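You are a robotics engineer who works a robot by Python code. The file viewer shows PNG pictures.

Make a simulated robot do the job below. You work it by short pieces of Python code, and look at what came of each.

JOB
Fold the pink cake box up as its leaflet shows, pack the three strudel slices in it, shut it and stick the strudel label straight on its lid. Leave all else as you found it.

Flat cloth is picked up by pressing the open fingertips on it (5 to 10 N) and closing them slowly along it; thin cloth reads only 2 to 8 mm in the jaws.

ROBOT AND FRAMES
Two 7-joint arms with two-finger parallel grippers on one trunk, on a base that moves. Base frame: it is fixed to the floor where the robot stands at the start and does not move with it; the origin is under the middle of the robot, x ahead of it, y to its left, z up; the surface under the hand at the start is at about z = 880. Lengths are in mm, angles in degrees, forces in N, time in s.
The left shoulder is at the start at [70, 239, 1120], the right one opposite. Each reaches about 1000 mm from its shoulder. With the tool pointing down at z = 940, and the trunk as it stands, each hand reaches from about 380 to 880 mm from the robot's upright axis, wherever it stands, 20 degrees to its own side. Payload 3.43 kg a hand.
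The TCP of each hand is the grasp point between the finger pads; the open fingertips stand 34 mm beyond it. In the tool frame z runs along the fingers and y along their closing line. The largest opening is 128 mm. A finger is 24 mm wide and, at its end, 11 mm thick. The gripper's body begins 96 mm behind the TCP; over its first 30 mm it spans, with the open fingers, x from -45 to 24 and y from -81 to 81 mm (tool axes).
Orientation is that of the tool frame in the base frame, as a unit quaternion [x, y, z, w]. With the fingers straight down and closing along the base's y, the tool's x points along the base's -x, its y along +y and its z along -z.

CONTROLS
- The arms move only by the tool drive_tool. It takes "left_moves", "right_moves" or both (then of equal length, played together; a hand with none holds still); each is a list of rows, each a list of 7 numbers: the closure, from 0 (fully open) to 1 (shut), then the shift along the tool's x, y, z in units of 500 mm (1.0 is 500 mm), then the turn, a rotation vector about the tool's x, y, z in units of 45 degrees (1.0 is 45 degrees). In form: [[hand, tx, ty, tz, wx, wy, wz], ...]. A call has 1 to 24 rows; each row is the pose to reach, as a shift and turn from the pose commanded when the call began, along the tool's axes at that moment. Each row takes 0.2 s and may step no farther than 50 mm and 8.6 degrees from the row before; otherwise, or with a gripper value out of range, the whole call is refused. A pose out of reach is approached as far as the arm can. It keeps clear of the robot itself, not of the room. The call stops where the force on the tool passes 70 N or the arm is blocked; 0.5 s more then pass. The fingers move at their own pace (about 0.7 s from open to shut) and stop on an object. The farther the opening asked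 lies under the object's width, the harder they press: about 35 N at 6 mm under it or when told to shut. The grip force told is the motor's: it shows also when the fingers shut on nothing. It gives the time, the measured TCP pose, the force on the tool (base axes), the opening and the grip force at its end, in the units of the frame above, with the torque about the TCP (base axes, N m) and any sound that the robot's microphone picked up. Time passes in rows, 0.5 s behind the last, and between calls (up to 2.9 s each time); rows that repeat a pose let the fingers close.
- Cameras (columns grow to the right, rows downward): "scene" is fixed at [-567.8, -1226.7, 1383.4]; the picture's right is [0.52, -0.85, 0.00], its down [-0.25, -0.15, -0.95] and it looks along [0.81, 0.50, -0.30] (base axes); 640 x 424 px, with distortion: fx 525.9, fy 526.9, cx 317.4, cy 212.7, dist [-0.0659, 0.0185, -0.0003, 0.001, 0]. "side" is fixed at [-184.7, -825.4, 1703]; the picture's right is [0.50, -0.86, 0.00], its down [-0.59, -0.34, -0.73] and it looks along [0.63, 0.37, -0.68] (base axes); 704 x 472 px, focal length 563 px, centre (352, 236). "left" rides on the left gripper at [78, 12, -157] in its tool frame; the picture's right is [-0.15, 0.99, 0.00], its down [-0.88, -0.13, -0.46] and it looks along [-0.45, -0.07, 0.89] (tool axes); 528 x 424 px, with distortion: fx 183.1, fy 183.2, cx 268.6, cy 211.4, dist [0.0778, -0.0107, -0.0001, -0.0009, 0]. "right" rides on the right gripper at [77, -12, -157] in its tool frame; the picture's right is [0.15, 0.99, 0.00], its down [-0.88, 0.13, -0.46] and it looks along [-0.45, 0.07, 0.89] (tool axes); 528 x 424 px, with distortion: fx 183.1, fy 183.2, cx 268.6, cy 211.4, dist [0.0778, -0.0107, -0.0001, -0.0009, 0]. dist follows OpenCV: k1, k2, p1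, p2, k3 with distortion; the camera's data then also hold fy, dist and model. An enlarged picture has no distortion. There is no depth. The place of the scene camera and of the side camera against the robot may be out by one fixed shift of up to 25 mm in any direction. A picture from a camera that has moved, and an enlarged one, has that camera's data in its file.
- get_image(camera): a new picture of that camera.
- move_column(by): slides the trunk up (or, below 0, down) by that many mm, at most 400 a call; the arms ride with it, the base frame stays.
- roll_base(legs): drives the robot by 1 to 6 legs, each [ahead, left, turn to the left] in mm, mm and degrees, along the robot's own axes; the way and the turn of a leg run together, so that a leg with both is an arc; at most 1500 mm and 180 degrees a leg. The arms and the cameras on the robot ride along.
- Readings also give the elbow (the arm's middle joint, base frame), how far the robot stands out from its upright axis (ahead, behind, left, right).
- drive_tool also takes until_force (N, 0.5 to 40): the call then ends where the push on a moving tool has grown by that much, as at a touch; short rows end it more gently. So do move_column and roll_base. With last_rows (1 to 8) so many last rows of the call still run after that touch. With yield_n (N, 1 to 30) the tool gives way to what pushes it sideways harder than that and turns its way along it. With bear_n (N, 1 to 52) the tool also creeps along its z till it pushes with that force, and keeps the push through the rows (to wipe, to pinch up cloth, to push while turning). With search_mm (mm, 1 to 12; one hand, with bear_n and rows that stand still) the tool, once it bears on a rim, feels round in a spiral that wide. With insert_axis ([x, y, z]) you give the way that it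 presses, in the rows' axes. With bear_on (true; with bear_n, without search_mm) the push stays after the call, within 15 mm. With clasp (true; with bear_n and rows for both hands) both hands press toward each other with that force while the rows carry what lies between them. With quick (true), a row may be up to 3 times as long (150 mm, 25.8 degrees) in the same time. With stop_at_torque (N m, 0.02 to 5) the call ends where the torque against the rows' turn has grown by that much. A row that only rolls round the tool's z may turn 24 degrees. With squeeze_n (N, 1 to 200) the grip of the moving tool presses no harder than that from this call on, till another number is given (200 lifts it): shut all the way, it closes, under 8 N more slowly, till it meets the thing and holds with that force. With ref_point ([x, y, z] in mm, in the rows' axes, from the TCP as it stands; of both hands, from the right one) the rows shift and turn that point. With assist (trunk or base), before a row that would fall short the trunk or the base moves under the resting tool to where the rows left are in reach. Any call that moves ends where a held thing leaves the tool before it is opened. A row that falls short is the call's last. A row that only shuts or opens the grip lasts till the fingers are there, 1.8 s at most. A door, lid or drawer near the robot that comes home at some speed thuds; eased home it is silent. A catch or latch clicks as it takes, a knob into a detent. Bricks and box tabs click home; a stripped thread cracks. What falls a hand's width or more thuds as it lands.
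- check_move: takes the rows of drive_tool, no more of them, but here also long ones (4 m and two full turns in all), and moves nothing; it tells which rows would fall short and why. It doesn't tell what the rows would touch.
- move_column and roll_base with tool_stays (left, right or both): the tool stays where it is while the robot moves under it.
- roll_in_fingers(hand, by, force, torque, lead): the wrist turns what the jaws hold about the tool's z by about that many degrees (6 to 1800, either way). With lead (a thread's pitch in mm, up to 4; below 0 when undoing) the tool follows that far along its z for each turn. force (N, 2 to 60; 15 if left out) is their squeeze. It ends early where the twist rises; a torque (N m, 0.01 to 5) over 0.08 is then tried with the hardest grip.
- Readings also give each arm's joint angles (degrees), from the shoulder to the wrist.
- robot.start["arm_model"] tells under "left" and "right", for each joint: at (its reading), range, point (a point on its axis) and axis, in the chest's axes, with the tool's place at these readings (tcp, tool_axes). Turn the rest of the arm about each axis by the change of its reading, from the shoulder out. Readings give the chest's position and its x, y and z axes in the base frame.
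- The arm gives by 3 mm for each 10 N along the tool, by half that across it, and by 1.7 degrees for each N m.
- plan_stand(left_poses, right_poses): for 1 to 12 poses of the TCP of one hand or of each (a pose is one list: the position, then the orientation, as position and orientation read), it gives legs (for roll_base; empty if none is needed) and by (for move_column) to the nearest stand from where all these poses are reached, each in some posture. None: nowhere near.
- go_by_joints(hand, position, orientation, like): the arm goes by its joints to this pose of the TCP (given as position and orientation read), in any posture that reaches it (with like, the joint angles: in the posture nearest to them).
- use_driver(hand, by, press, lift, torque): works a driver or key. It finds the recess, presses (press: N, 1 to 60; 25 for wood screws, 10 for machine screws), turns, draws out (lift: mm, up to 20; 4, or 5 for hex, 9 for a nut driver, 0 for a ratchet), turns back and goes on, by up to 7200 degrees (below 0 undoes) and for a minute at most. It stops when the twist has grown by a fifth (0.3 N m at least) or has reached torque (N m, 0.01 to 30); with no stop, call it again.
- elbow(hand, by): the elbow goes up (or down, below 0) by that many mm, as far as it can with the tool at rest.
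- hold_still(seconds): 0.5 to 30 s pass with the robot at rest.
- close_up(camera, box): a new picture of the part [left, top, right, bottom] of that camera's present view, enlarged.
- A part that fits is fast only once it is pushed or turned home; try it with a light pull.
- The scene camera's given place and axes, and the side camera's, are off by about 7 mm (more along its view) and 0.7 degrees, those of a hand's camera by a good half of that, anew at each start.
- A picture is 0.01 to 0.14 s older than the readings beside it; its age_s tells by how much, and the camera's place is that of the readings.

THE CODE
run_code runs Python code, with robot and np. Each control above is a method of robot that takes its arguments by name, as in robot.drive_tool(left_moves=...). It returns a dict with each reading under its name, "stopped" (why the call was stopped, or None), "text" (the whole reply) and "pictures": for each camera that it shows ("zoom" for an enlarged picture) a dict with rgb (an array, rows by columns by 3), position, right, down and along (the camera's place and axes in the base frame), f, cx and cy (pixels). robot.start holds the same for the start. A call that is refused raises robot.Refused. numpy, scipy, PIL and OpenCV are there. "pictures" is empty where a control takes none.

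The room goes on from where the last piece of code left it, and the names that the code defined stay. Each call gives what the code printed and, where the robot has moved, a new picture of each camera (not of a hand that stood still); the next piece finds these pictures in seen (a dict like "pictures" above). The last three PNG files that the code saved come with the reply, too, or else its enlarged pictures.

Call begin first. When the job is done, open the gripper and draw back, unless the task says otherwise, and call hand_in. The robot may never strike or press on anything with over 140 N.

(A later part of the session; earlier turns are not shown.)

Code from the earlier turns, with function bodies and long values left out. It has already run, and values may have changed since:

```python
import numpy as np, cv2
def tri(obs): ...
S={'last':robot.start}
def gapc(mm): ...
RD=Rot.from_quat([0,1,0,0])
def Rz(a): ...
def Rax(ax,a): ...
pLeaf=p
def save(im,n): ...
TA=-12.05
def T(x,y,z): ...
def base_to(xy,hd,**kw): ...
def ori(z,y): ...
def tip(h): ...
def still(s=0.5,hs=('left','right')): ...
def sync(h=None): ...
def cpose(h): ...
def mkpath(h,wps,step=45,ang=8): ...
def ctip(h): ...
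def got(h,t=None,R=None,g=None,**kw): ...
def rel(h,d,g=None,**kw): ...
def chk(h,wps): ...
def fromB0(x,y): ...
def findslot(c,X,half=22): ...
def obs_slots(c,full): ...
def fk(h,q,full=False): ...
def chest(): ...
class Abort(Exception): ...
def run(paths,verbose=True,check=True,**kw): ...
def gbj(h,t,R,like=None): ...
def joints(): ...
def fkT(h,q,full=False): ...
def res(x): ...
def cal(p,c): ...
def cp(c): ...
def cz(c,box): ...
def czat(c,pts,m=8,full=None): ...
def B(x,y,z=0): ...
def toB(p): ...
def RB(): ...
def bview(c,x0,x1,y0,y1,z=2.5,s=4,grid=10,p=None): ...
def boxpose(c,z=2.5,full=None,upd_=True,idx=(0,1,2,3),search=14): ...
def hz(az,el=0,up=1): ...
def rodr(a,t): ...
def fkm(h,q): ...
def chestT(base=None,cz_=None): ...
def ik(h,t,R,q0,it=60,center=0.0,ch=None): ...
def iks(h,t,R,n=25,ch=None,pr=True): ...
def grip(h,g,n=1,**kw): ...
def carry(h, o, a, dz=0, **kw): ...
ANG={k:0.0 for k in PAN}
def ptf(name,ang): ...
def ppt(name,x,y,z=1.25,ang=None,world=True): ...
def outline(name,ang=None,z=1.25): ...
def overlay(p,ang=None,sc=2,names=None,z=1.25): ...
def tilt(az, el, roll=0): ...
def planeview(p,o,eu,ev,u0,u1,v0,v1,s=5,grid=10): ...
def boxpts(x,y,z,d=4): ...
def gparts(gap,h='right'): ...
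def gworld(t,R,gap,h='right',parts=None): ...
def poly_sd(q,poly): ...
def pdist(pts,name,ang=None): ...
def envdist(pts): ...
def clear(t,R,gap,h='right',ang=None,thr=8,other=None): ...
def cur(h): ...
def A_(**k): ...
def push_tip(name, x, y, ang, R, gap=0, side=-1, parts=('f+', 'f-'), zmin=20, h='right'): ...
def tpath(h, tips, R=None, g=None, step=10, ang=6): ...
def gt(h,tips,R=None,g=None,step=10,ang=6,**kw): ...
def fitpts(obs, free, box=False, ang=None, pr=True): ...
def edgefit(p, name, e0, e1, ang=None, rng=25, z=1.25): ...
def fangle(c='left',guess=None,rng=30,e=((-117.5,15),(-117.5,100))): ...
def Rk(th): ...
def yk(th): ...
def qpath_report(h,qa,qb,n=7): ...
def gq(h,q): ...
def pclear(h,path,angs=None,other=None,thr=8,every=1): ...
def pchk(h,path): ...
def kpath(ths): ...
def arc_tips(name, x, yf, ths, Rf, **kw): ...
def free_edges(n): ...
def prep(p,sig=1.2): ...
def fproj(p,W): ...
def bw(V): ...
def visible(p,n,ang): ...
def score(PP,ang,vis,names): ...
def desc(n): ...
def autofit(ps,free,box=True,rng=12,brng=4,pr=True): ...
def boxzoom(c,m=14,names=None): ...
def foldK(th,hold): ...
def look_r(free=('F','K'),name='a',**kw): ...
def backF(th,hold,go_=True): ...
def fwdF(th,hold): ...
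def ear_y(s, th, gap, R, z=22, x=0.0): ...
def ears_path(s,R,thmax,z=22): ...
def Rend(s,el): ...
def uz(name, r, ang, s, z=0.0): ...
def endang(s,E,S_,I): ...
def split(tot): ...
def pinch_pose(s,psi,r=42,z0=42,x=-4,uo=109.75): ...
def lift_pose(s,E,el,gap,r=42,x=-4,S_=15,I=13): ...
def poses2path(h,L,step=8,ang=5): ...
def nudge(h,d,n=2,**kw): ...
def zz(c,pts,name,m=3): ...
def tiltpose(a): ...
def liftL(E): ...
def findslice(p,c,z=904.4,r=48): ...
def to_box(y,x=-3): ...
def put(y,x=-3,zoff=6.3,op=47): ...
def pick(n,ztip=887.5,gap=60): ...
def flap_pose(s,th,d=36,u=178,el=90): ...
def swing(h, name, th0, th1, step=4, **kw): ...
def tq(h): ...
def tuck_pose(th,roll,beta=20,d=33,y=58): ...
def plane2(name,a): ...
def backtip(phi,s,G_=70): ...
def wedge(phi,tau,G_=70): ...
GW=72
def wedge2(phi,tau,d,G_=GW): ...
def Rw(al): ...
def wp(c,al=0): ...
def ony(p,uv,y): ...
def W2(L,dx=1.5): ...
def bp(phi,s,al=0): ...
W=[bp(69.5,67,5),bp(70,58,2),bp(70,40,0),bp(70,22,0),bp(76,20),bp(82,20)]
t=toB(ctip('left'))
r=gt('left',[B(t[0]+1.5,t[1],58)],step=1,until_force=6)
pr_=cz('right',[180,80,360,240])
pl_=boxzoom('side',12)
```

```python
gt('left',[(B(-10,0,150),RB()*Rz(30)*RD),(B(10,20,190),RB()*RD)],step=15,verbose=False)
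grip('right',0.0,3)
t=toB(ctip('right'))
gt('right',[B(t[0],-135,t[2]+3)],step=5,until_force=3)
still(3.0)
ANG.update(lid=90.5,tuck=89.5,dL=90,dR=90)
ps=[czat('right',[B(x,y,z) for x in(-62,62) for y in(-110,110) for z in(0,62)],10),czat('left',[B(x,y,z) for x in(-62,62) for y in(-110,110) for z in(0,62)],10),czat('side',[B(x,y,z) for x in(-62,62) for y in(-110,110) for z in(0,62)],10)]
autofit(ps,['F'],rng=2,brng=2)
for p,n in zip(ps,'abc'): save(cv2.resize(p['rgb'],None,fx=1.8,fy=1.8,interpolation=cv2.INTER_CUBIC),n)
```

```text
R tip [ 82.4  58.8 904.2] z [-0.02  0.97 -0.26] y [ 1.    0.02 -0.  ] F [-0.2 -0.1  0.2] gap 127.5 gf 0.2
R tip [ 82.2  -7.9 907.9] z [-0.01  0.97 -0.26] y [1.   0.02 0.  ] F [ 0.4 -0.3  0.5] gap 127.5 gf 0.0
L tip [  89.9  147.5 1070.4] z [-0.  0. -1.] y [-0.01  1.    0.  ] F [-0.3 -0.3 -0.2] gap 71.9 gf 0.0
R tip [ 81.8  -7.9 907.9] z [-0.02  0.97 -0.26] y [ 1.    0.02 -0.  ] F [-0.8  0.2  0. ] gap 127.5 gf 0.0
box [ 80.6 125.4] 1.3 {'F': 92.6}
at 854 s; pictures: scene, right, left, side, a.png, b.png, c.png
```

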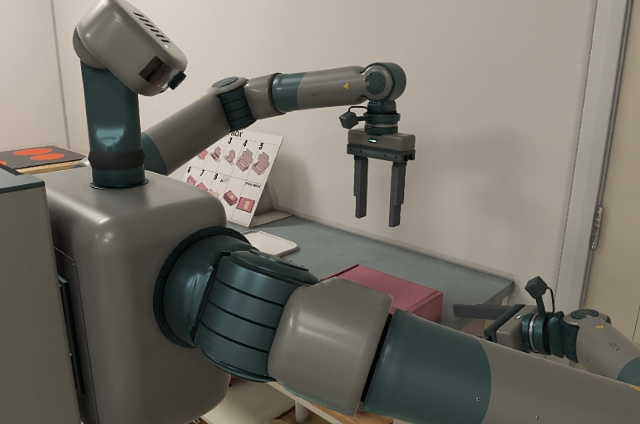

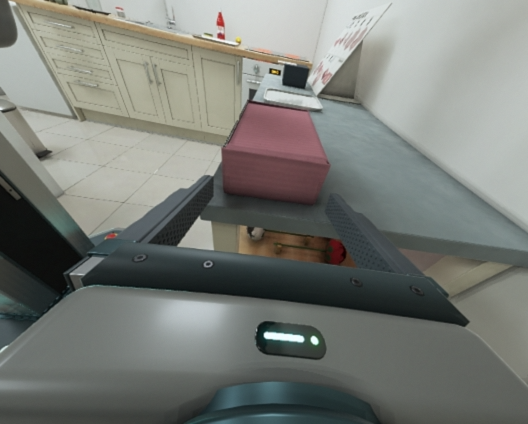

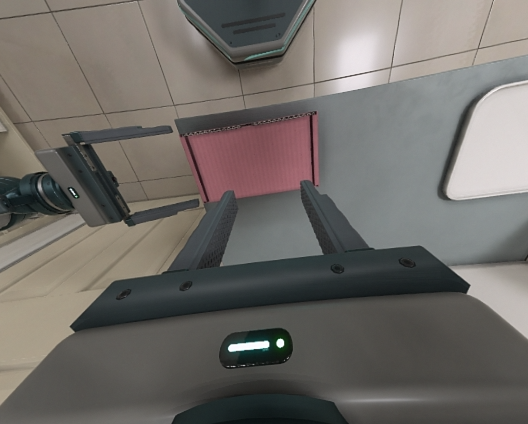

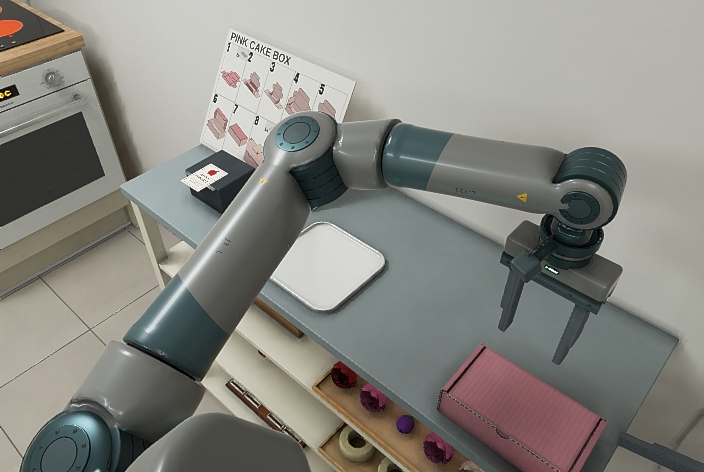

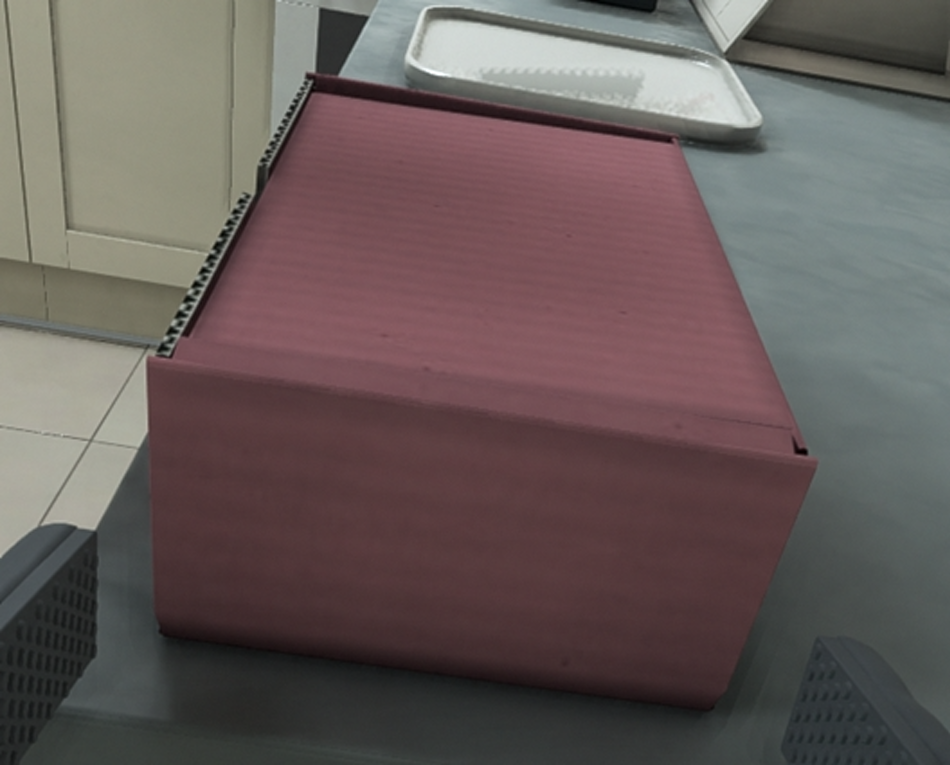

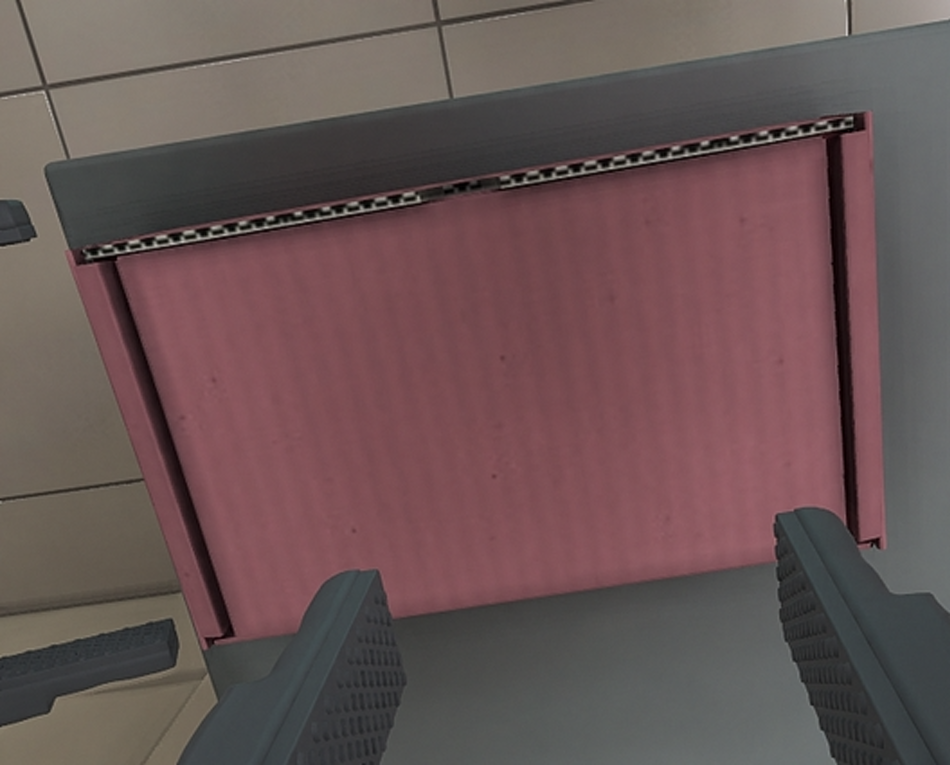

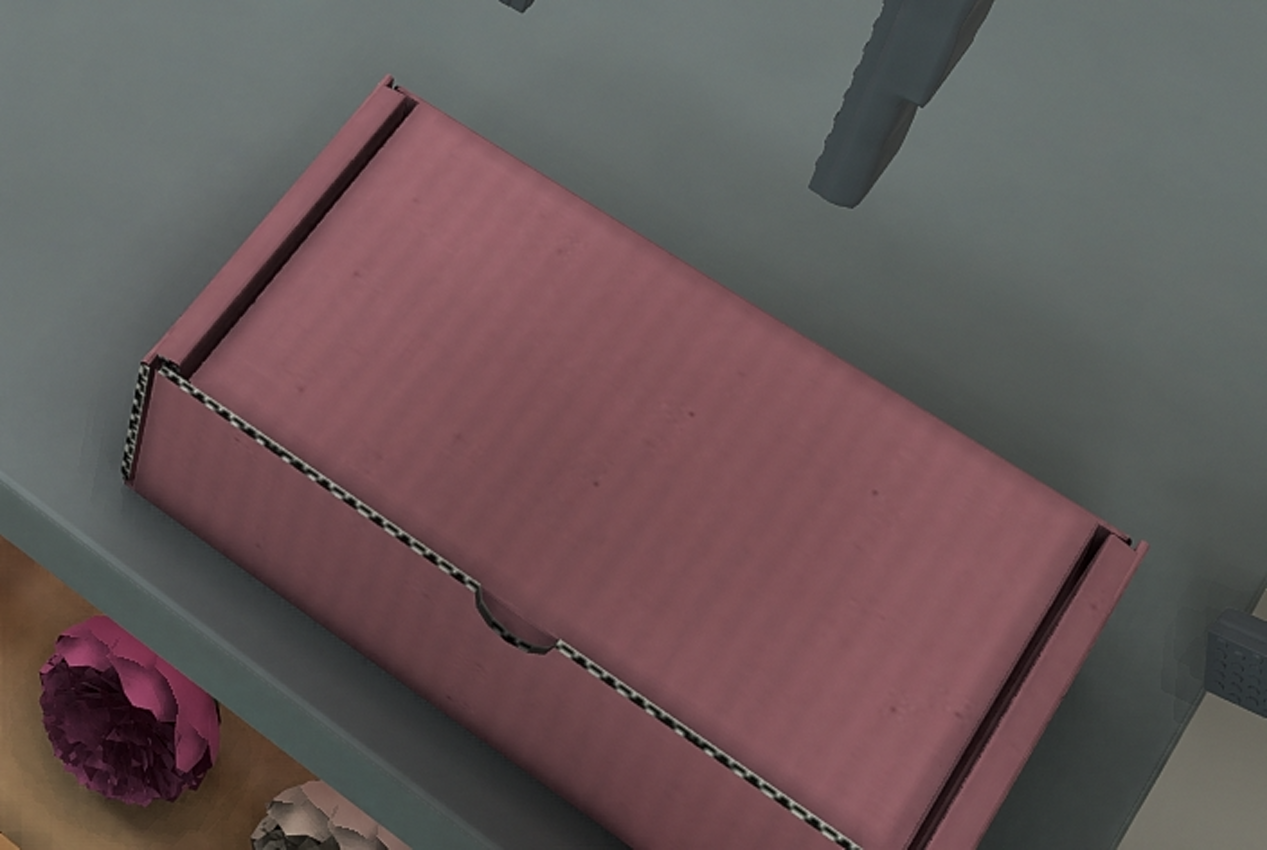

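```python
ANG.update(F=90.5,lid=91.3,tuck=88.7)
path=tpath('right',[(B(0,-185,60),RB()*tilt(90,35,180)),([70,-130,1030],RB()*tilt(90,70,180),gapc(20)),([40,-150,1090],Rz(-60)*RD)],step=28,ang=7)
pclear('right',path,thr=12,every=2)
if pchk('right',path): run({'right':path})
gt('left',[([60,420,1100],RD,gapc(100))],step=35,verbose=False)
base_to(T(-490,520,0),TA);sync()
print(tip('left'),tip('right'))
gt('left',[([110,935,1075],RD)],step=30)
still(0.5,[])
pA=cp('left');save(cv2.resize(pA['rgb'],None,fx=2,fy=2,interpolation=cv2.INTER_CUBIC),'a')
```

```text
every row is in reach
R tip [  40.8 -149.6 1088.8] z [ 0. -0. -1.] y [0.86 0.5  0.  ] F [ 0.4 -0.2  0.6] gap 85.6 gf 0.1
[-144.3, -319.2, -12.1] None T [-482.8   519.56    0.  ]
[  63.49  787.51 1101.1 ] [  42.38  218.31 1090.6 ]
L tip [ 108.6  936.7 1074.7] z [ 0. -0. -1.] y [ 0.  1. -0.] F [ 0.2  0.5 -0.5] gap 100.0 gf 0.0
at 867 s; pictures: scene, right, left, side, a.png
```

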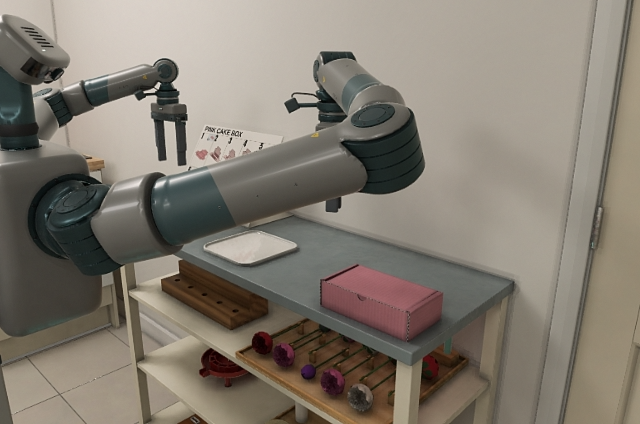

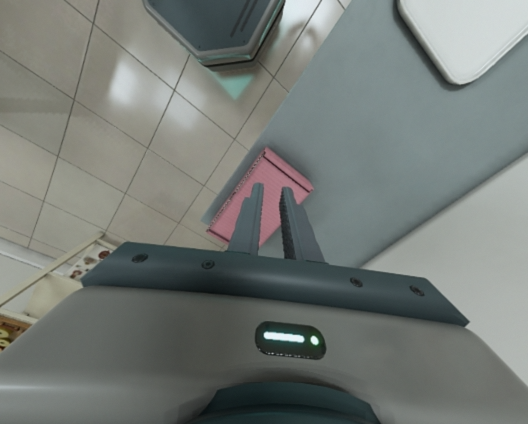

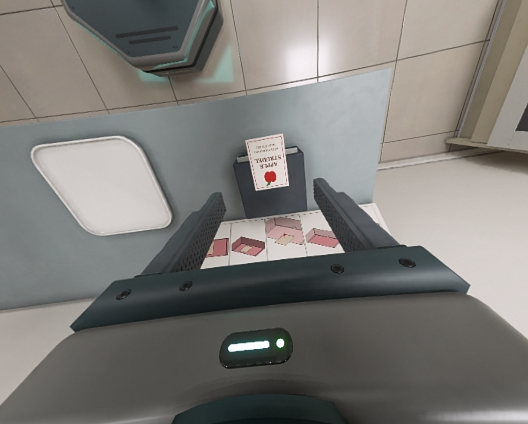

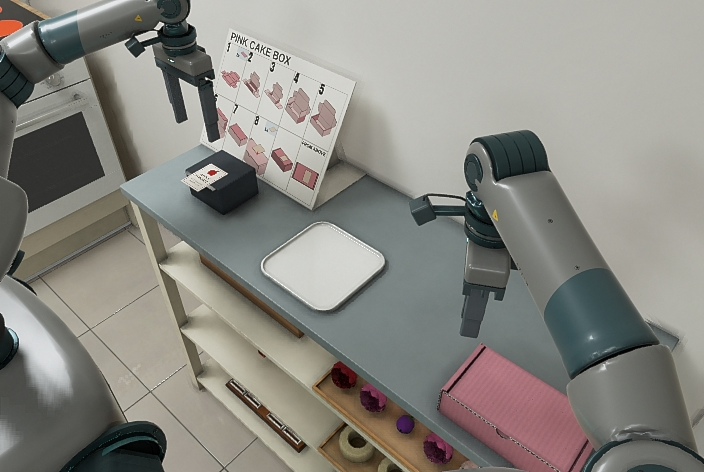

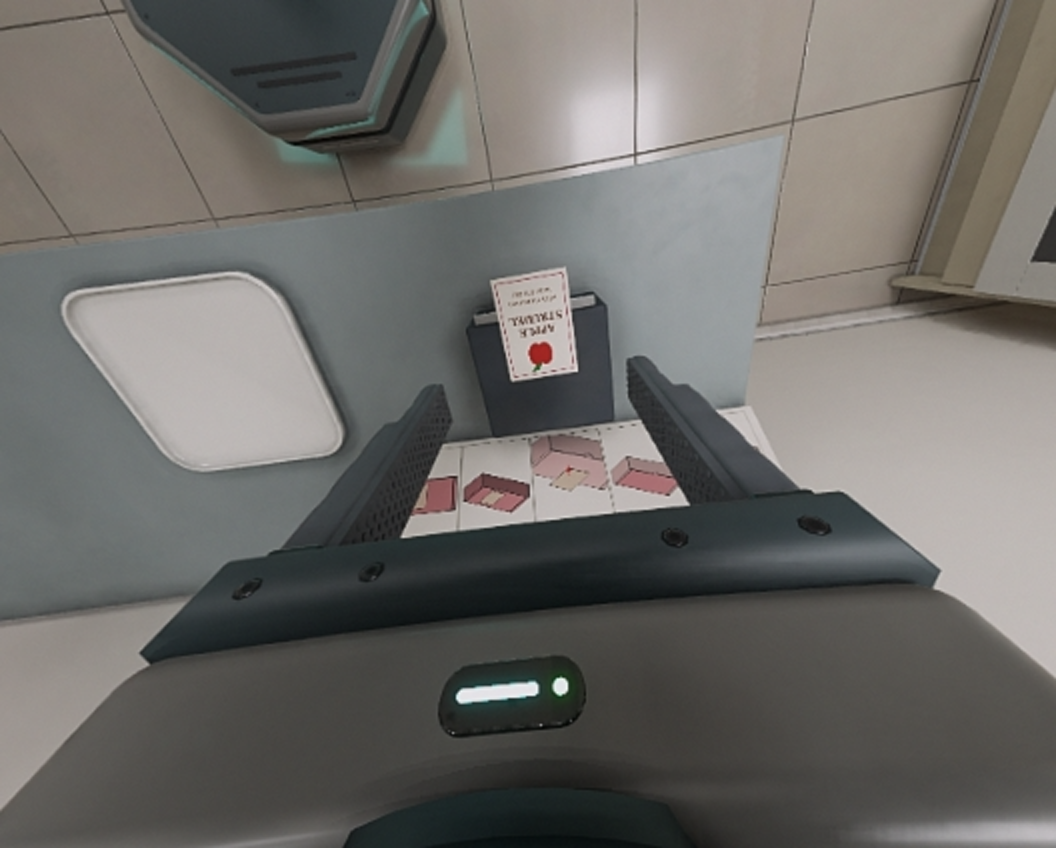

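```python
pz1=cz('left',[220,120,320,200]);save(cv2.resize(pz1['rgb'],None,fx=2,fy=2,interpolation=cv2.INTER_CUBIC),'a')
pzs=cz('side',[170,140,275,220]);save(cv2.resize(pzs['rgb'],None,fx=1.5,fy=1.5,interpolation=cv2.INTER_CUBIC),'b')
path=tpath('left',[([70,850,1030],tilt(90,55,180))],step=25,ang=7)
print(tilt(90,55,180).apply([0,0,1]))
path=tpath('left',[([60,860,1020],Rend(-1,50))],step=25,ang=7)
print(Rend(-1,50).apply([0,0,1]))
if pchk('left',path):
    run({'left':path});joints();still(0.5,[])
    pz2=czat('left',[[x,y,z] for x in(30,190) for y in(870,1010) for z in(880,960)],4);save(cv2.resize(pz2['rgb'],None,fx=2,fy=2,interpolation=cv2.INTER_CUBIC),'c')
```

```text
[ 0.    0.57 -0.82]
[-0.01  0.64 -0.77]
every row is in reach
L tip [  60.9  860.  1020.3] z [-0.01  0.64 -0.77] y [-0.01  0.77  0.64] F [-0.1 -0.8  0.5] gap 100.0 gf 0.1
left [123.5, 33.5, -122.2, 111.9, -82.4, 107.1, -111.6] elbow [ -94.  972. 1332.]
right [116.5, 52.0, -91.0, 107.9, -68.0, 103.5, -61.9] elbow [-157.  -40. 1271.]
at 870 s; pictures: scene, left, side, a.png, b.png, c.png
```

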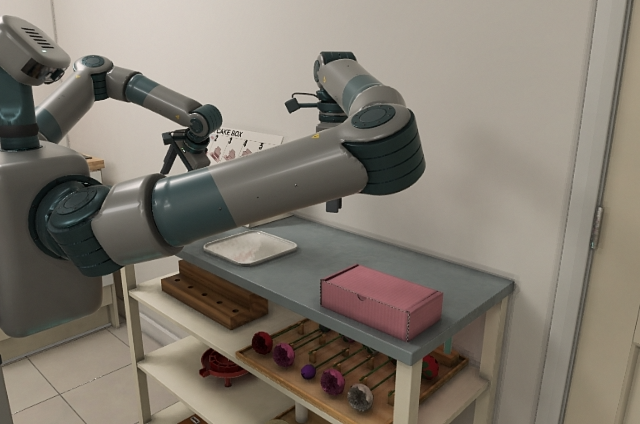

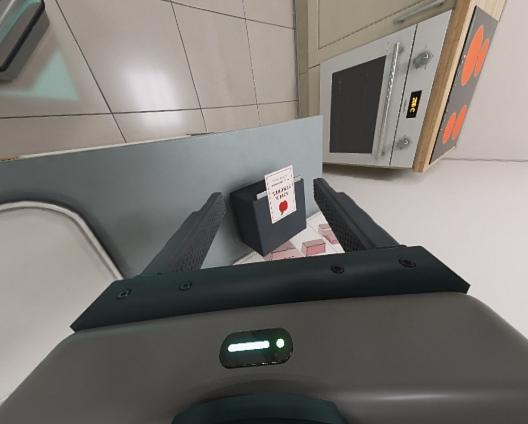

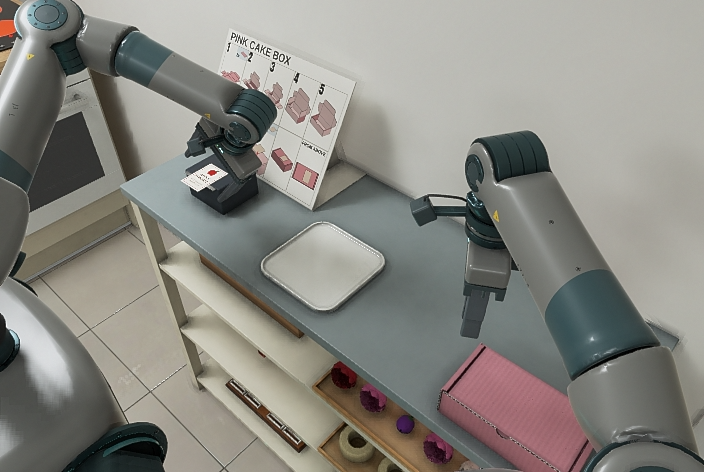

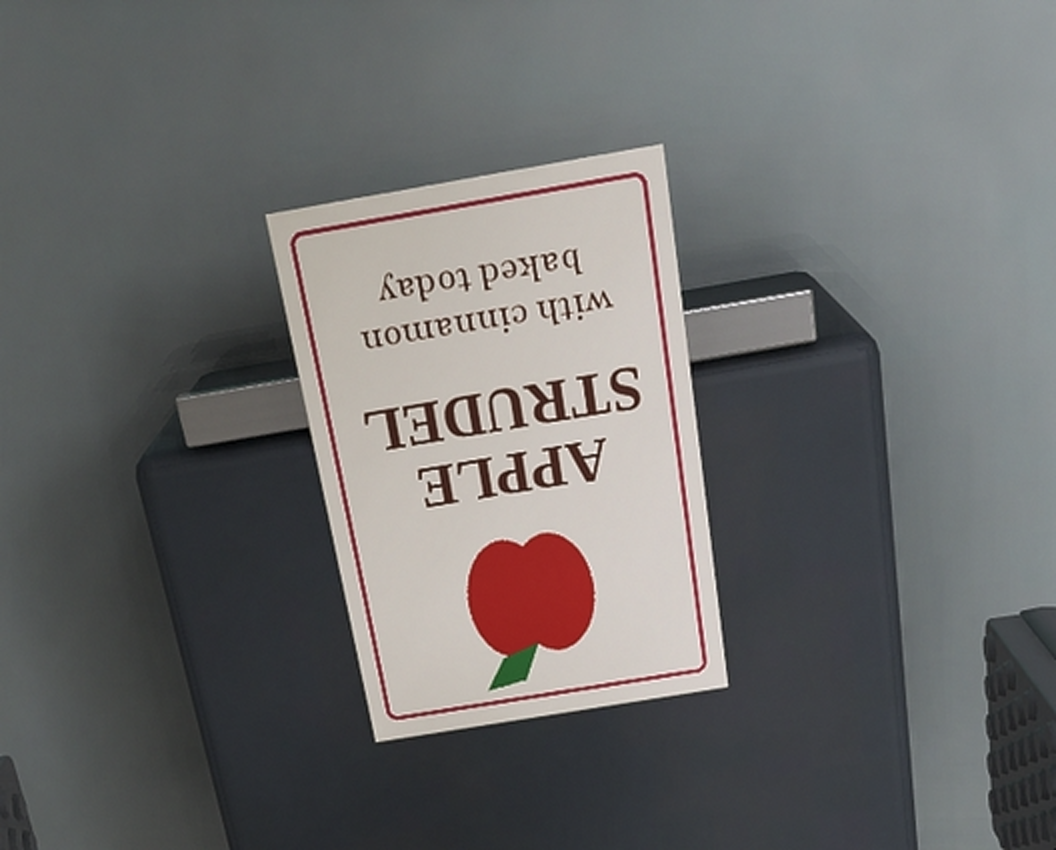

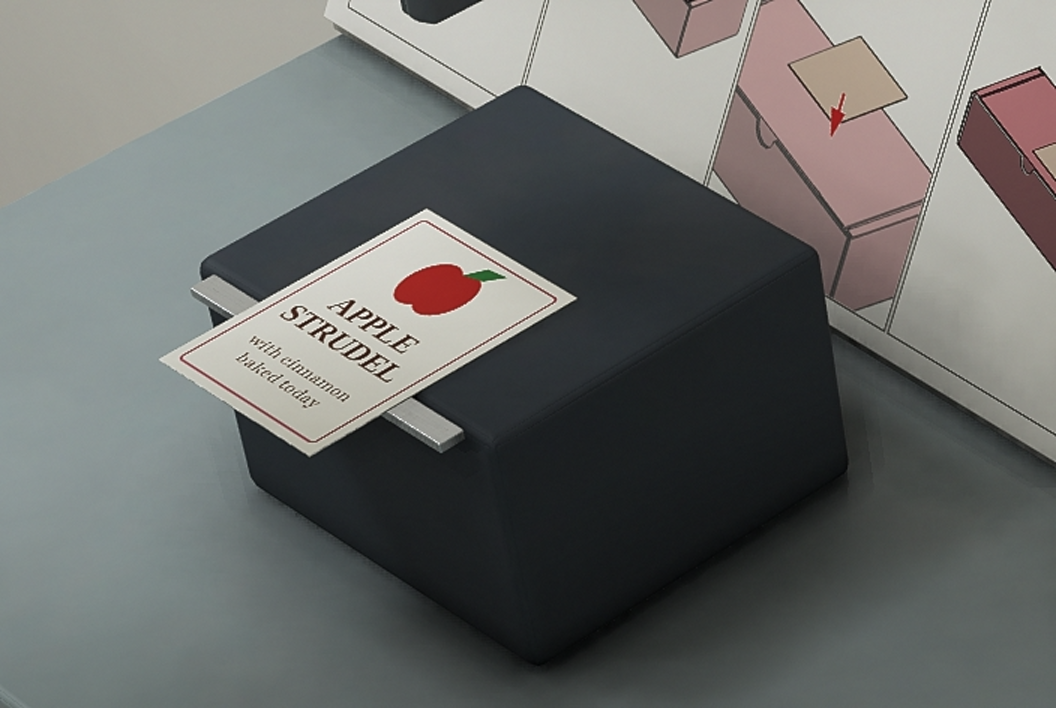

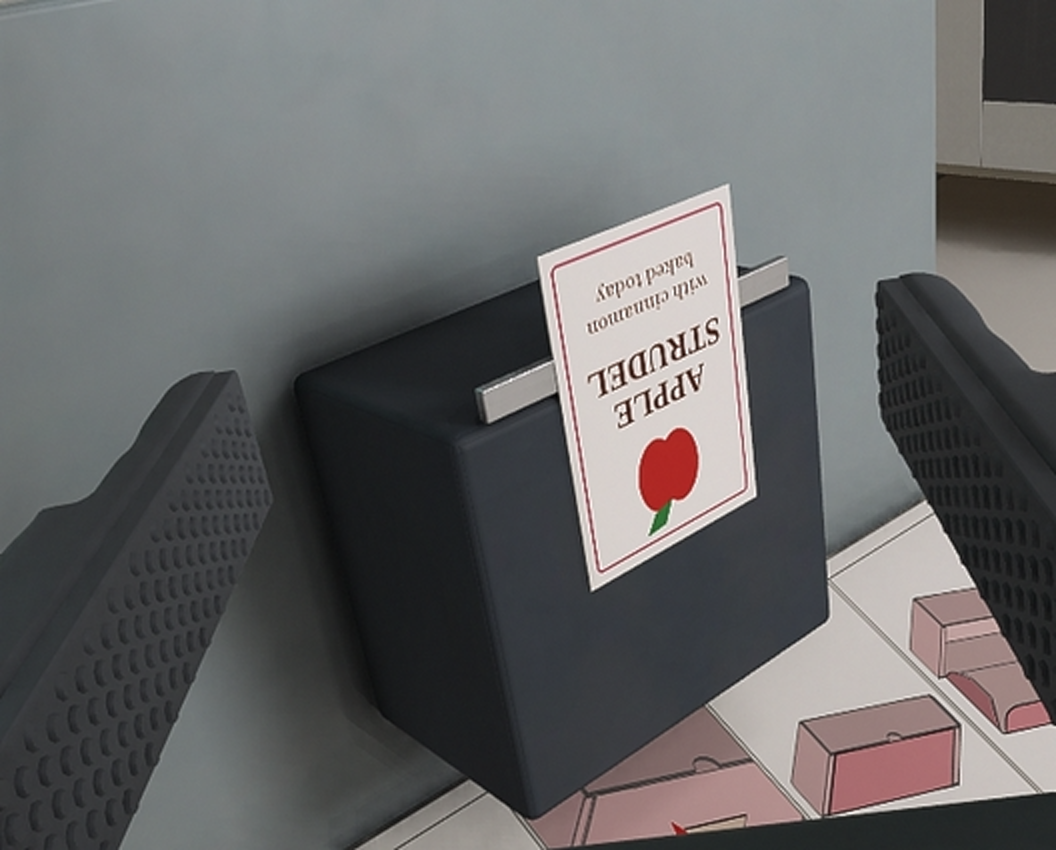

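```python
def U(uv,s): return ((uv[0]+.5)/s-.5,(uv[1]+.5)/s-.5)
obs={'FR':((266,214),(310,456),(538,256)),'FL':((663,144),(159,359),(729,184)),'BL':((728,686),(427,208),(756,496)),'BR':((375,742),(577,298),(591,591)),
'lipFR':((177,395),(443,444),(482,389)),'lipFL':((811,290),(192,289),(787,257)),'lipBR':((187,447),(465,430),(488,423))}
LC={}
for k,(a,b,c) in obs.items():
    try:
        print(k,tri([(pz1,*U(a,2)),(pzs,*U(b,1.5)),(pz2,*U(c,2))]))
    except Exception as e: print(e)
```

```text
FR (array([ 60.19, 906.86, 954.4 ]), [0.3, 1.5, 1.3])
FL (array([ 58.87, 966.94, 954.37]), [0.2, 1.3, 1.1])
BL (array([144.15, 969.05, 953.86]), [0.1, 0.9, 1.1])
BR (array([145.37, 908.73, 954.22]), [0.4, 0.8, 1.1])
lipFR (array([ 84.92, 887.49, 953.32]), [0.6, 2.0, 1.5])
lipFL (array([ 82.88, 987.36, 952.83]), [0.2, 1.4, 1.2])
lipBR (array([ 92.61, 887.51, 953.52]), [0.3, 1.3, 1.3])
at 870 s; pictures: none, as the robot has not moved
```

```python
im=pLeaf['rgb'][115:300,25:280];save(cv2.resize(im,None,fx=5,fy=5,interpolation=cv2.INTER_CUBIC),'a')
p=cz('side',[285,150,330,200]);save(cv2.resize(p['rgb'],None,fx=1.5,fy=1.5,interpolation=cv2.INTER_CUBIC),'b')
```

```text
at 870 s; pictures: a.png, b.png
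```

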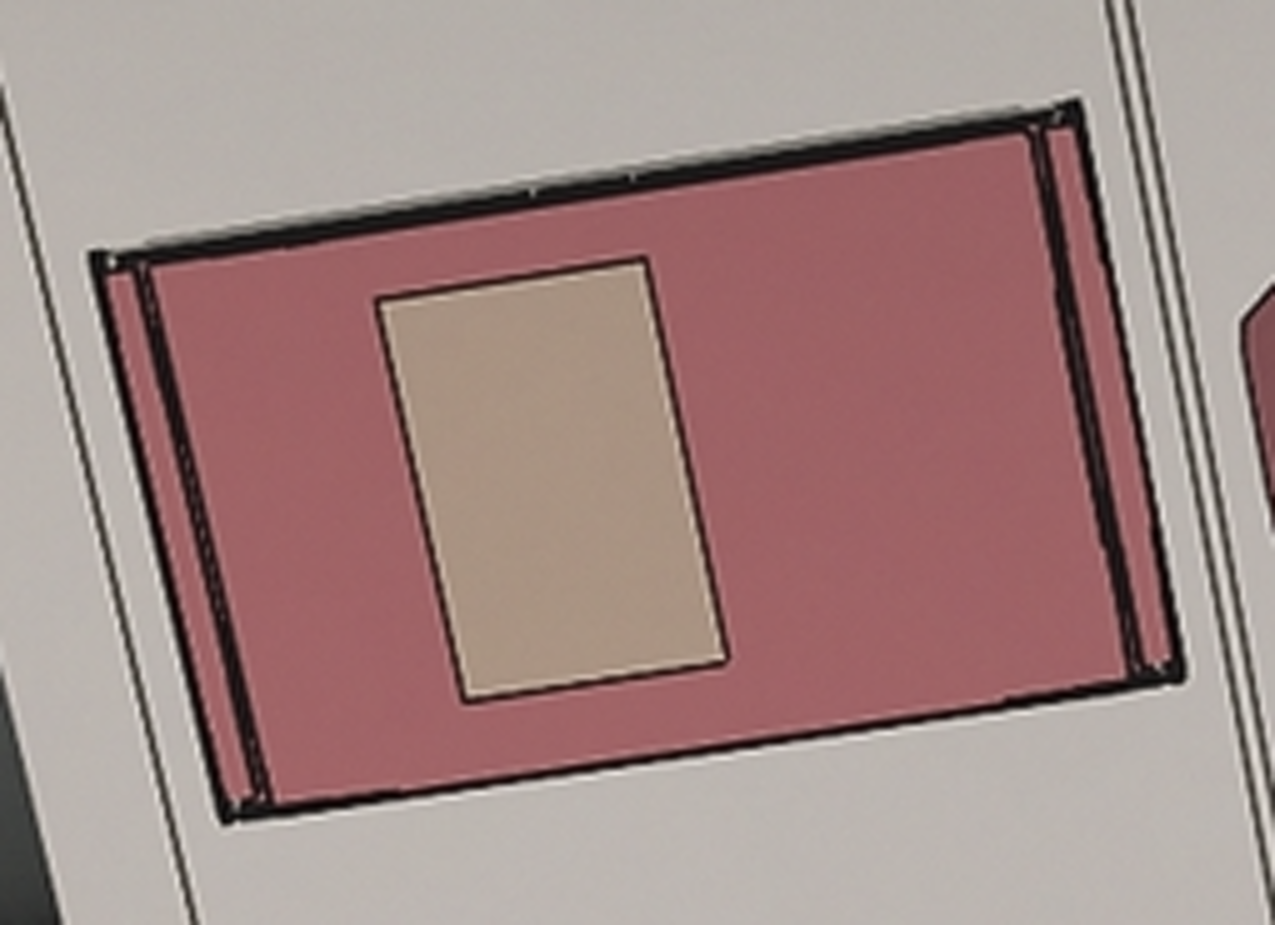

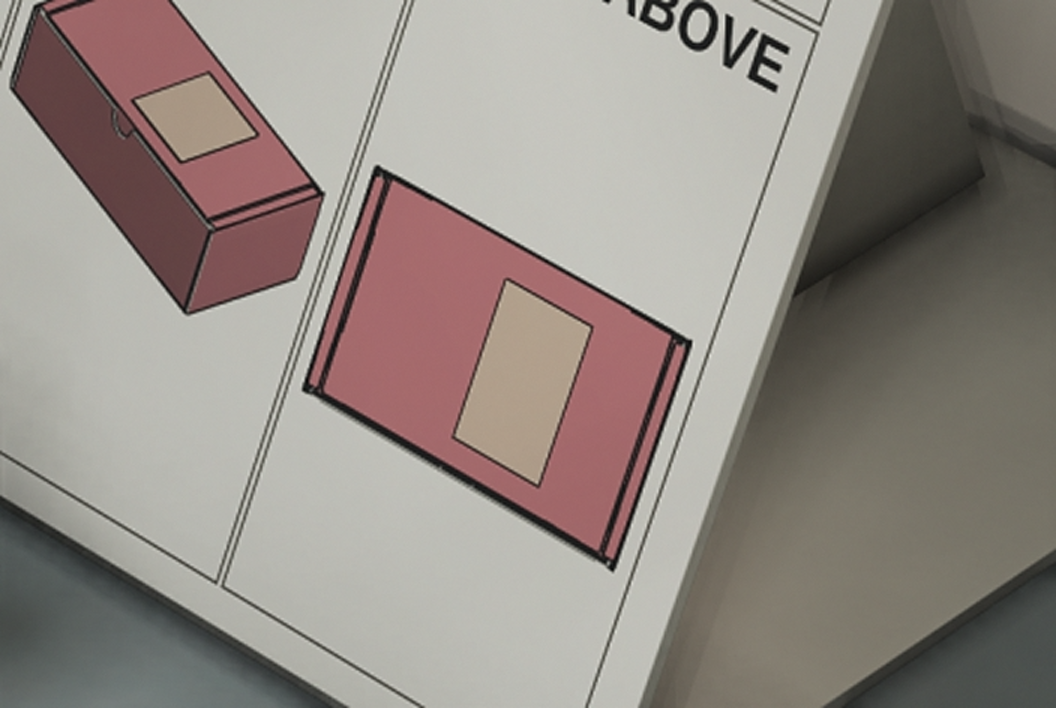

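```python
dst=np.float32([[-60.3,-109.75],[-60.3,109.75],[60.3,109.75],[60.3,-109.75]])
for src,lab in(([[91,252],[1079,101],[1185,682],[222,824]],[[376,299],[646,257],[728,661],[465,704]]),([[613,569],[304,388],[377,167],[691,343]],[[540,487],[453,437],[507,278],[593,327]])):
    H=cv2.getPerspectiveTransform(np.float32(src),dst);q=cv2.perspectiveTransform(np.float32([lab]),H)[0];print(np.round(q,1).tolist(),q.mean(0))
```

```text
[[-42.29999923706055, -50.29999923706055], [-42.5, 10.100000381469727], [41.900001525878906, 10.0], [42.79999923706055, -50.0]] [ -0.02 -20.02]
[[-42.599998474121094, -51.20000076293945], [-42.900001525878906, 10.0], [43.099998474121094, 9.699999809265137], [42.900001525878906, -50.29999923706055]] [  0.12 -20.47]
at 870 s; pictures: none, as the robot has not moved
```

```python
def Rlab(az,el,up,yaw=0):
    z=np.array([np.cos(np.radians(az)),np.sin(np.radians(az)),0]);R=ori(z,[0,0,up])
    return Rz(yaw)*Rax([0,1,0],el)*R
cT,Rc=chestT();print(cT)
for bx in(-620,-700):
  for rely in(100,240):
    for az in(-20,0):
      for up in(1,-1):
        ch=(cT+np.array([bx+482.8,937-rely-519.6,0]),Rc)
        o=iks('left',[75,937,954.3],Rlab(az,0,up),n=14,ch=ch,pr=False)
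        o=[x for x in o if x[0][5]>0][:1]+[x for x in o if x[0][5]<0][:1]
        print(bx,rely,az,up,'cam',np.round(Rlab(az,0,up).apply([1,0,0]),1),[(np.round(q).astype(int).tolist(),np.round(pts[3]-[0,937,0]).astype(int).tolist()) for q,pts in o])
```

```text
[-483.09  517.55 1142.9 ]
-620 100 -20 1 cam [0.3 0.9 0. ] [([82, 42, -114, 125, 149, 69, -159], [-220, 404, 1080]), ([40, 40, -59, 125, -22, -51, -19], [-318, 393, 888])]
-620 100 -20 -1 cam [-0.3 -0.9  0. ] [([52, 44, -75, 125, 153, 56, -5], [-287, 413, 945]), ([14, 8, -15, 125, 10, -45, 94], [-419, 190, 738])]
-620 100 0 1 cam [0. 1. 0.] [([71, 31, -101, 123, 156, 96, -172], [-191, 333, 1014]), ([23, 15, -40, 123, -35, -65, -43], [-364, 225, 767])]
-620 100 0 -1 cam [ 0. -1.  0.] [([25, 17, -43, 123, 145, 67, -40], [-352, 241, 777]), ([13, -3, -22, 123, -29, -51, 111], [-429, 103, 733])]
-620 240 -20 1 cam [0.3 0.9 0. ] [([12, 9, 9, 123, -139, 50, 68], [-436, 69, 736]), ([30, 57, -47, 123, -20, -34, -11], [-404, 344, 934])]
-620 240 -20 -1 cam [-0.3 -0.9  0. ] [([11, 18, 2, 123, -144, 43, -99], [-445, 133, 749]), ([11, 21, 0, 123, 35, -41, 84], [-446, 148, 755])]
-620 240 0 1 cam [0. 1. 0.] [([72, 52, -102, 128, 152, 81, -167], [-278, 315, 1046]), ([31, 45, -49, 128, -27, -65, -18], [-366, 282, 879])]
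-620 240 0 -1 cam [ 0. -1.  0.] [([32, 45, -51, 128, 153, 65, -17], [-363, 285, 884]), ([10, 5, -3, 128, -4, -48, 98], [-444, 33, 729])]
-700 100 -20 1 cam [0.3 0.9 0. ] [([85, 39, -114, 111, 151, 60, -152], [-281, 382, 1096]), ([44, 36, -57, 111, -18, -42, -20], [-366, 368, 896])]
-700 100 -20 -1 cam [-0.3 -0.9  0. ] [([60, 41, -80, 111, 154, 48, 2], [-330, 394, 975]), ([23, 7, -14, 111, 14, -40, 92], [-440, 185, 761])]
-700 100 0 1 cam [0. 1. 0.] [([74, 30, -100, 110, 159, 84, -169], [-261, 323, 1030]), ([32, 15, -41, 110, -32, -60, -37], [-390, 230, 800])]
-700 100 0 -1 cam [ 0. -1.  0.] [([33, 16, -42, 110, 148, 60, -36], [-385, 237, 806]), ([21, -4, -18, 110, -26, -45, 112], [-452, 94, 756])]
-700 240 -20 1 cam [0.3 0.9 0. ] [([20, 11, 5, 110, -138, 45, 67], [-455, 81, 760]), ([44, 53, -57, 110, -22, -28, -5], [-425, 324, 955])]
-700 240 -20 -1 cam [-0.3 -0.9  0. ] [([20, 20, -4, 110, -143, 37, -99], [-462, 145, 777]), ([20, 21, -5, 110, 37, -37, 82], [-462, 147, 777])]
-700 240 0 1 cam [0. 1. 0.] [([77, 47, -104, 114, 156, 72, -162], [-327, 291, 1065]), ([41, 42, -54, 114, -25, -58, -14], [-397, 266, 902])]
-700 240 0 -1 cam [ 0. -1.  0.] [([41, 42, -53, 114, 155, 58, -15], [-398, 265, 900]), ([19, 4, -3, 114, -3, -43, 97], [-463, 26, 749])]
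at 870 s; pictures: none, as the robot has not moved
```

```python
gt('left',[([50,800,1090],RD,gapc(30))],step=30,verbose=False)
base_to(T(-700,697,0),TA);sync();joints()
print(tip('left'),tip('right'))
q0=np.array(S['last']['left_joint angles'])
RL=Rlab(0,0,1,1.3)
qT,e,pts=ik('left',[-30,937,1000],RL,[50,45,-64,114,-22,-58,-20]);print(np.round(qT),e,np.round(pts[3]))
for t_ in np.linspace(0,1,9):
    q=q0+(qT-q0)*t_;P_,R_=fkT('left',q);tp=P_+R_.apply([0,0,34]);print(np.round(q),np.round(tp),np.round(R_.apply([0,0,1]),2),envdist(np.concatenate(list(gworld(tp,R_,30,'left').values()))))
```

```text
[-325.5, -98.1, -12.4] None T [-706.17  697.96    0.  ]
left [127.5, 49.2, -107.2, 107.4, -63.9, 94.4, -124.2] elbow [-384. 1239. 1323.]
right [116.4, 52.1, -91.0, 108.0, -68.1, 103.4, -61.8] elbow [-376.  139. 1271.]
[-167.61  980.92 1090.2 ] [-175.02  398.09 1091.3 ]
[ 42.  49. -60. 135. -24. -77. -15.] 0.0009164669822592363 [-413. 1241.  930.]
[ 128.   49. -107.  107.  -64.   94. -124.] [-171.  983. 1091.] [ 0. -0. -1.] (262.9374594896857, 553.5551649042328)
[ 117.   49. -101.  111.  -59.   73. -111.] [-166.  860. 1053.] [-0.   -0.39 -0.92] (226.35856805102276, 536.4169361941441)
[106.  49. -95. 114. -54.  52. -97.] [-171.  755. 1058.] [-0.01 -0.72 -0.69] (231.9639279484943, 521.984173028052)
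[ 96.  49. -89. 118. -49.  30. -83.] [-166.  687. 1093.] [ 0.04 -0.93 -0.37] (257.00529577336374, 511.7167627500934)
[ 85.  49. -83. 121. -44.   9. -70.] [-141.  665. 1136.] [ 0.19 -0.98 -0.03] (257.29877624253834, 505.6668673011833)
[ 74.  49. -78. 125. -39. -13. -56.] [ -97.  690. 1160.] [ 0.44 -0.87  0.22] (213.18975546116815, 505.0481093259589)
[ 64.  49. -72. 128. -34. -34. -42.] [ -49.  753. 1146.] [ 0.71 -0.64  0.31] (172.38071569580032, 461.28760365719893)
[ 53.  49. -66. 132. -29. -55. -29.] [ -20.  840. 1089.] [ 0.92 -0.32  0.22] (150.75978625142523, 440.54982497405933)
[ 42.  49. -60. 135. -24. -77. -15.] [ -30.  937. 1000.] [ 1.    0.02 -0.  ] (99.28599842722674, 459.87277926676586)
at 874 s; pictures: scene, right, left, side
```

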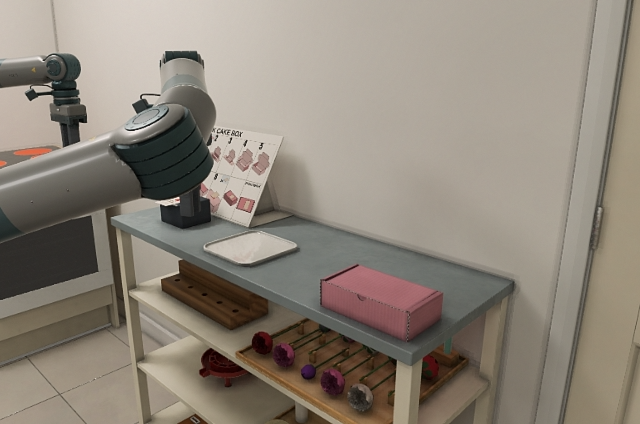

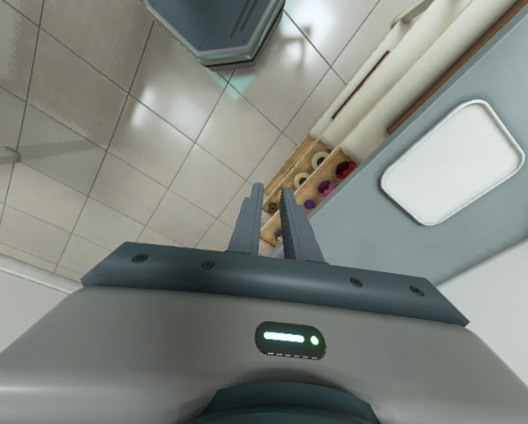

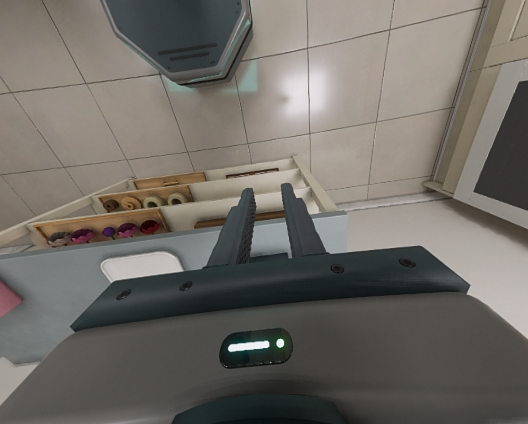

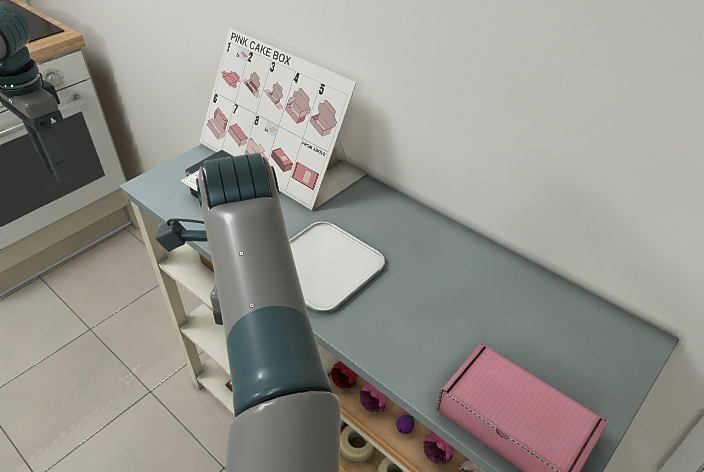

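```python
gq('left',q0+(qT-q0)*0.4)
gq('left',q0+(qT-q0)*0.7)
gq('left',qT)
joints()
pchk('left',tpath('left',[([30,937,954.3],RL),[75,937,954.3],[75,937,975],[20,937,1000]],step=20))
```

```text
L tip [-162.   678.3 1101.9] z [ 0.06 -0.95 -0.3 ] y [-0.77  0.15 -0.62] F [-0.2  0.3  0.1] gap 29.9 gf 0.1
[92.3, 49.5, -85.8, 119.2, -50.4, 27.2, -77.9]
Traceback (most recent call last):
  File "code131", line 2, in <module>
    gq('left',q0+(qT-q0)*0.7)
    ~~^^^^^^^^^^^^^^^^^^^^^^^
  File "code40", line 3, in gq
    P_,R_=fkT(h,q);return gbj(h,P_+R_.apply([0,0,34]),R_,like=q)
                          ~~~^^^^^^^^^^^^^^^^^^^^^^^^^^^^^^^^^^^
  File "code15", line 34, in gbj
    r=upd(robot.go_by_joints(hand=h,position=p.tolist(),orientation=q.tolist(),**kw));sync(h);show(r,[h]);print(r[h+'_joint angles']);return r
          ~~~~~~~~~~~~~~~~~~^^^^^^^^^^^^^^^^^^^^^^^^^^^^^^^^^^^^^^^^^^^^^^^^^^^^^^^^
Refused: it found no way there; nothing moved
at 877 s; pictures: scene, left, side
```

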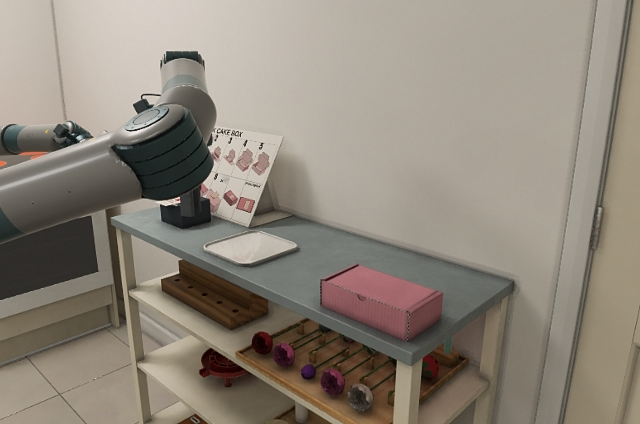

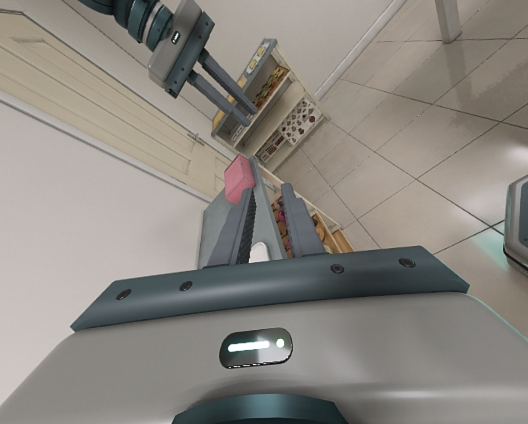

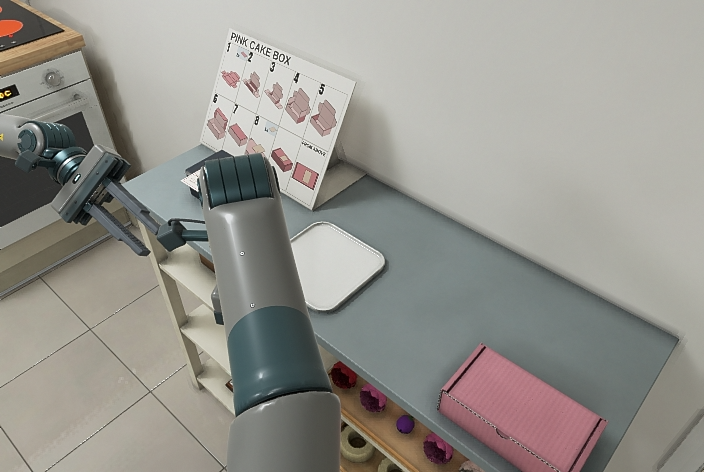

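```python
for t_ in(0.49,0.61,0.72,0.85):
    try: gq('left',q0+(qT-q0)*t_)
    except robot.Refused as e:
        print(t_,e);break
joints()
```

```text
L tip [-143.7  663.5 1129.6] z [ 0.17 -0.98 -0.06] y [-0.91 -0.13 -0.4 ] F [-0.3  0.5 -0.1] gap 29.9 gf 0.1
[86.2, 49.3, -83.8, 121.6, -44.7, 10.7, -69.6]
L tip [-102.7  683.3 1156.8] z [ 0.4  -0.9   0.19] y [-0.91 -0.4   0.03] F [-0.1 -0.1  0.3] gap 29.9 gf 0.1
[75.3, 49.3, -77.2, 125.0, -35.9, -9.5, -60.9]
L tip [ -59.4  733.8 1151.9] z [ 0.64 -0.71  0.3 ] y [-0.75 -0.48  0.46] F [-0.1  0.7 -0.4] gap 29.9 gf 0.0
[94.3, 49.1, -108.8, 128.0, -51.9, -44.8, -17.6]
L tip [ -23.4  820.3 1102.5] z [ 0.89 -0.39  0.25] y [-0.4  -0.35  0.85] F [ 1.1 -0.2  0. ] gap 29.9 gf 0.2
[81.3, 51.3, -100.4, 131.6, -37.5, -62.7, -10.1]
left [81.3, 51.3, -100.4, 131.6, -37.5, -62.7, -10.1] elbow [-343. 1251. 1097.]
right [115.8, 52.2, -90.7, 108.3, -68.5, 103.3, -61.7] elbow [-378.  136. 1274.]
at 883 s; pictures: scene, left, side
```

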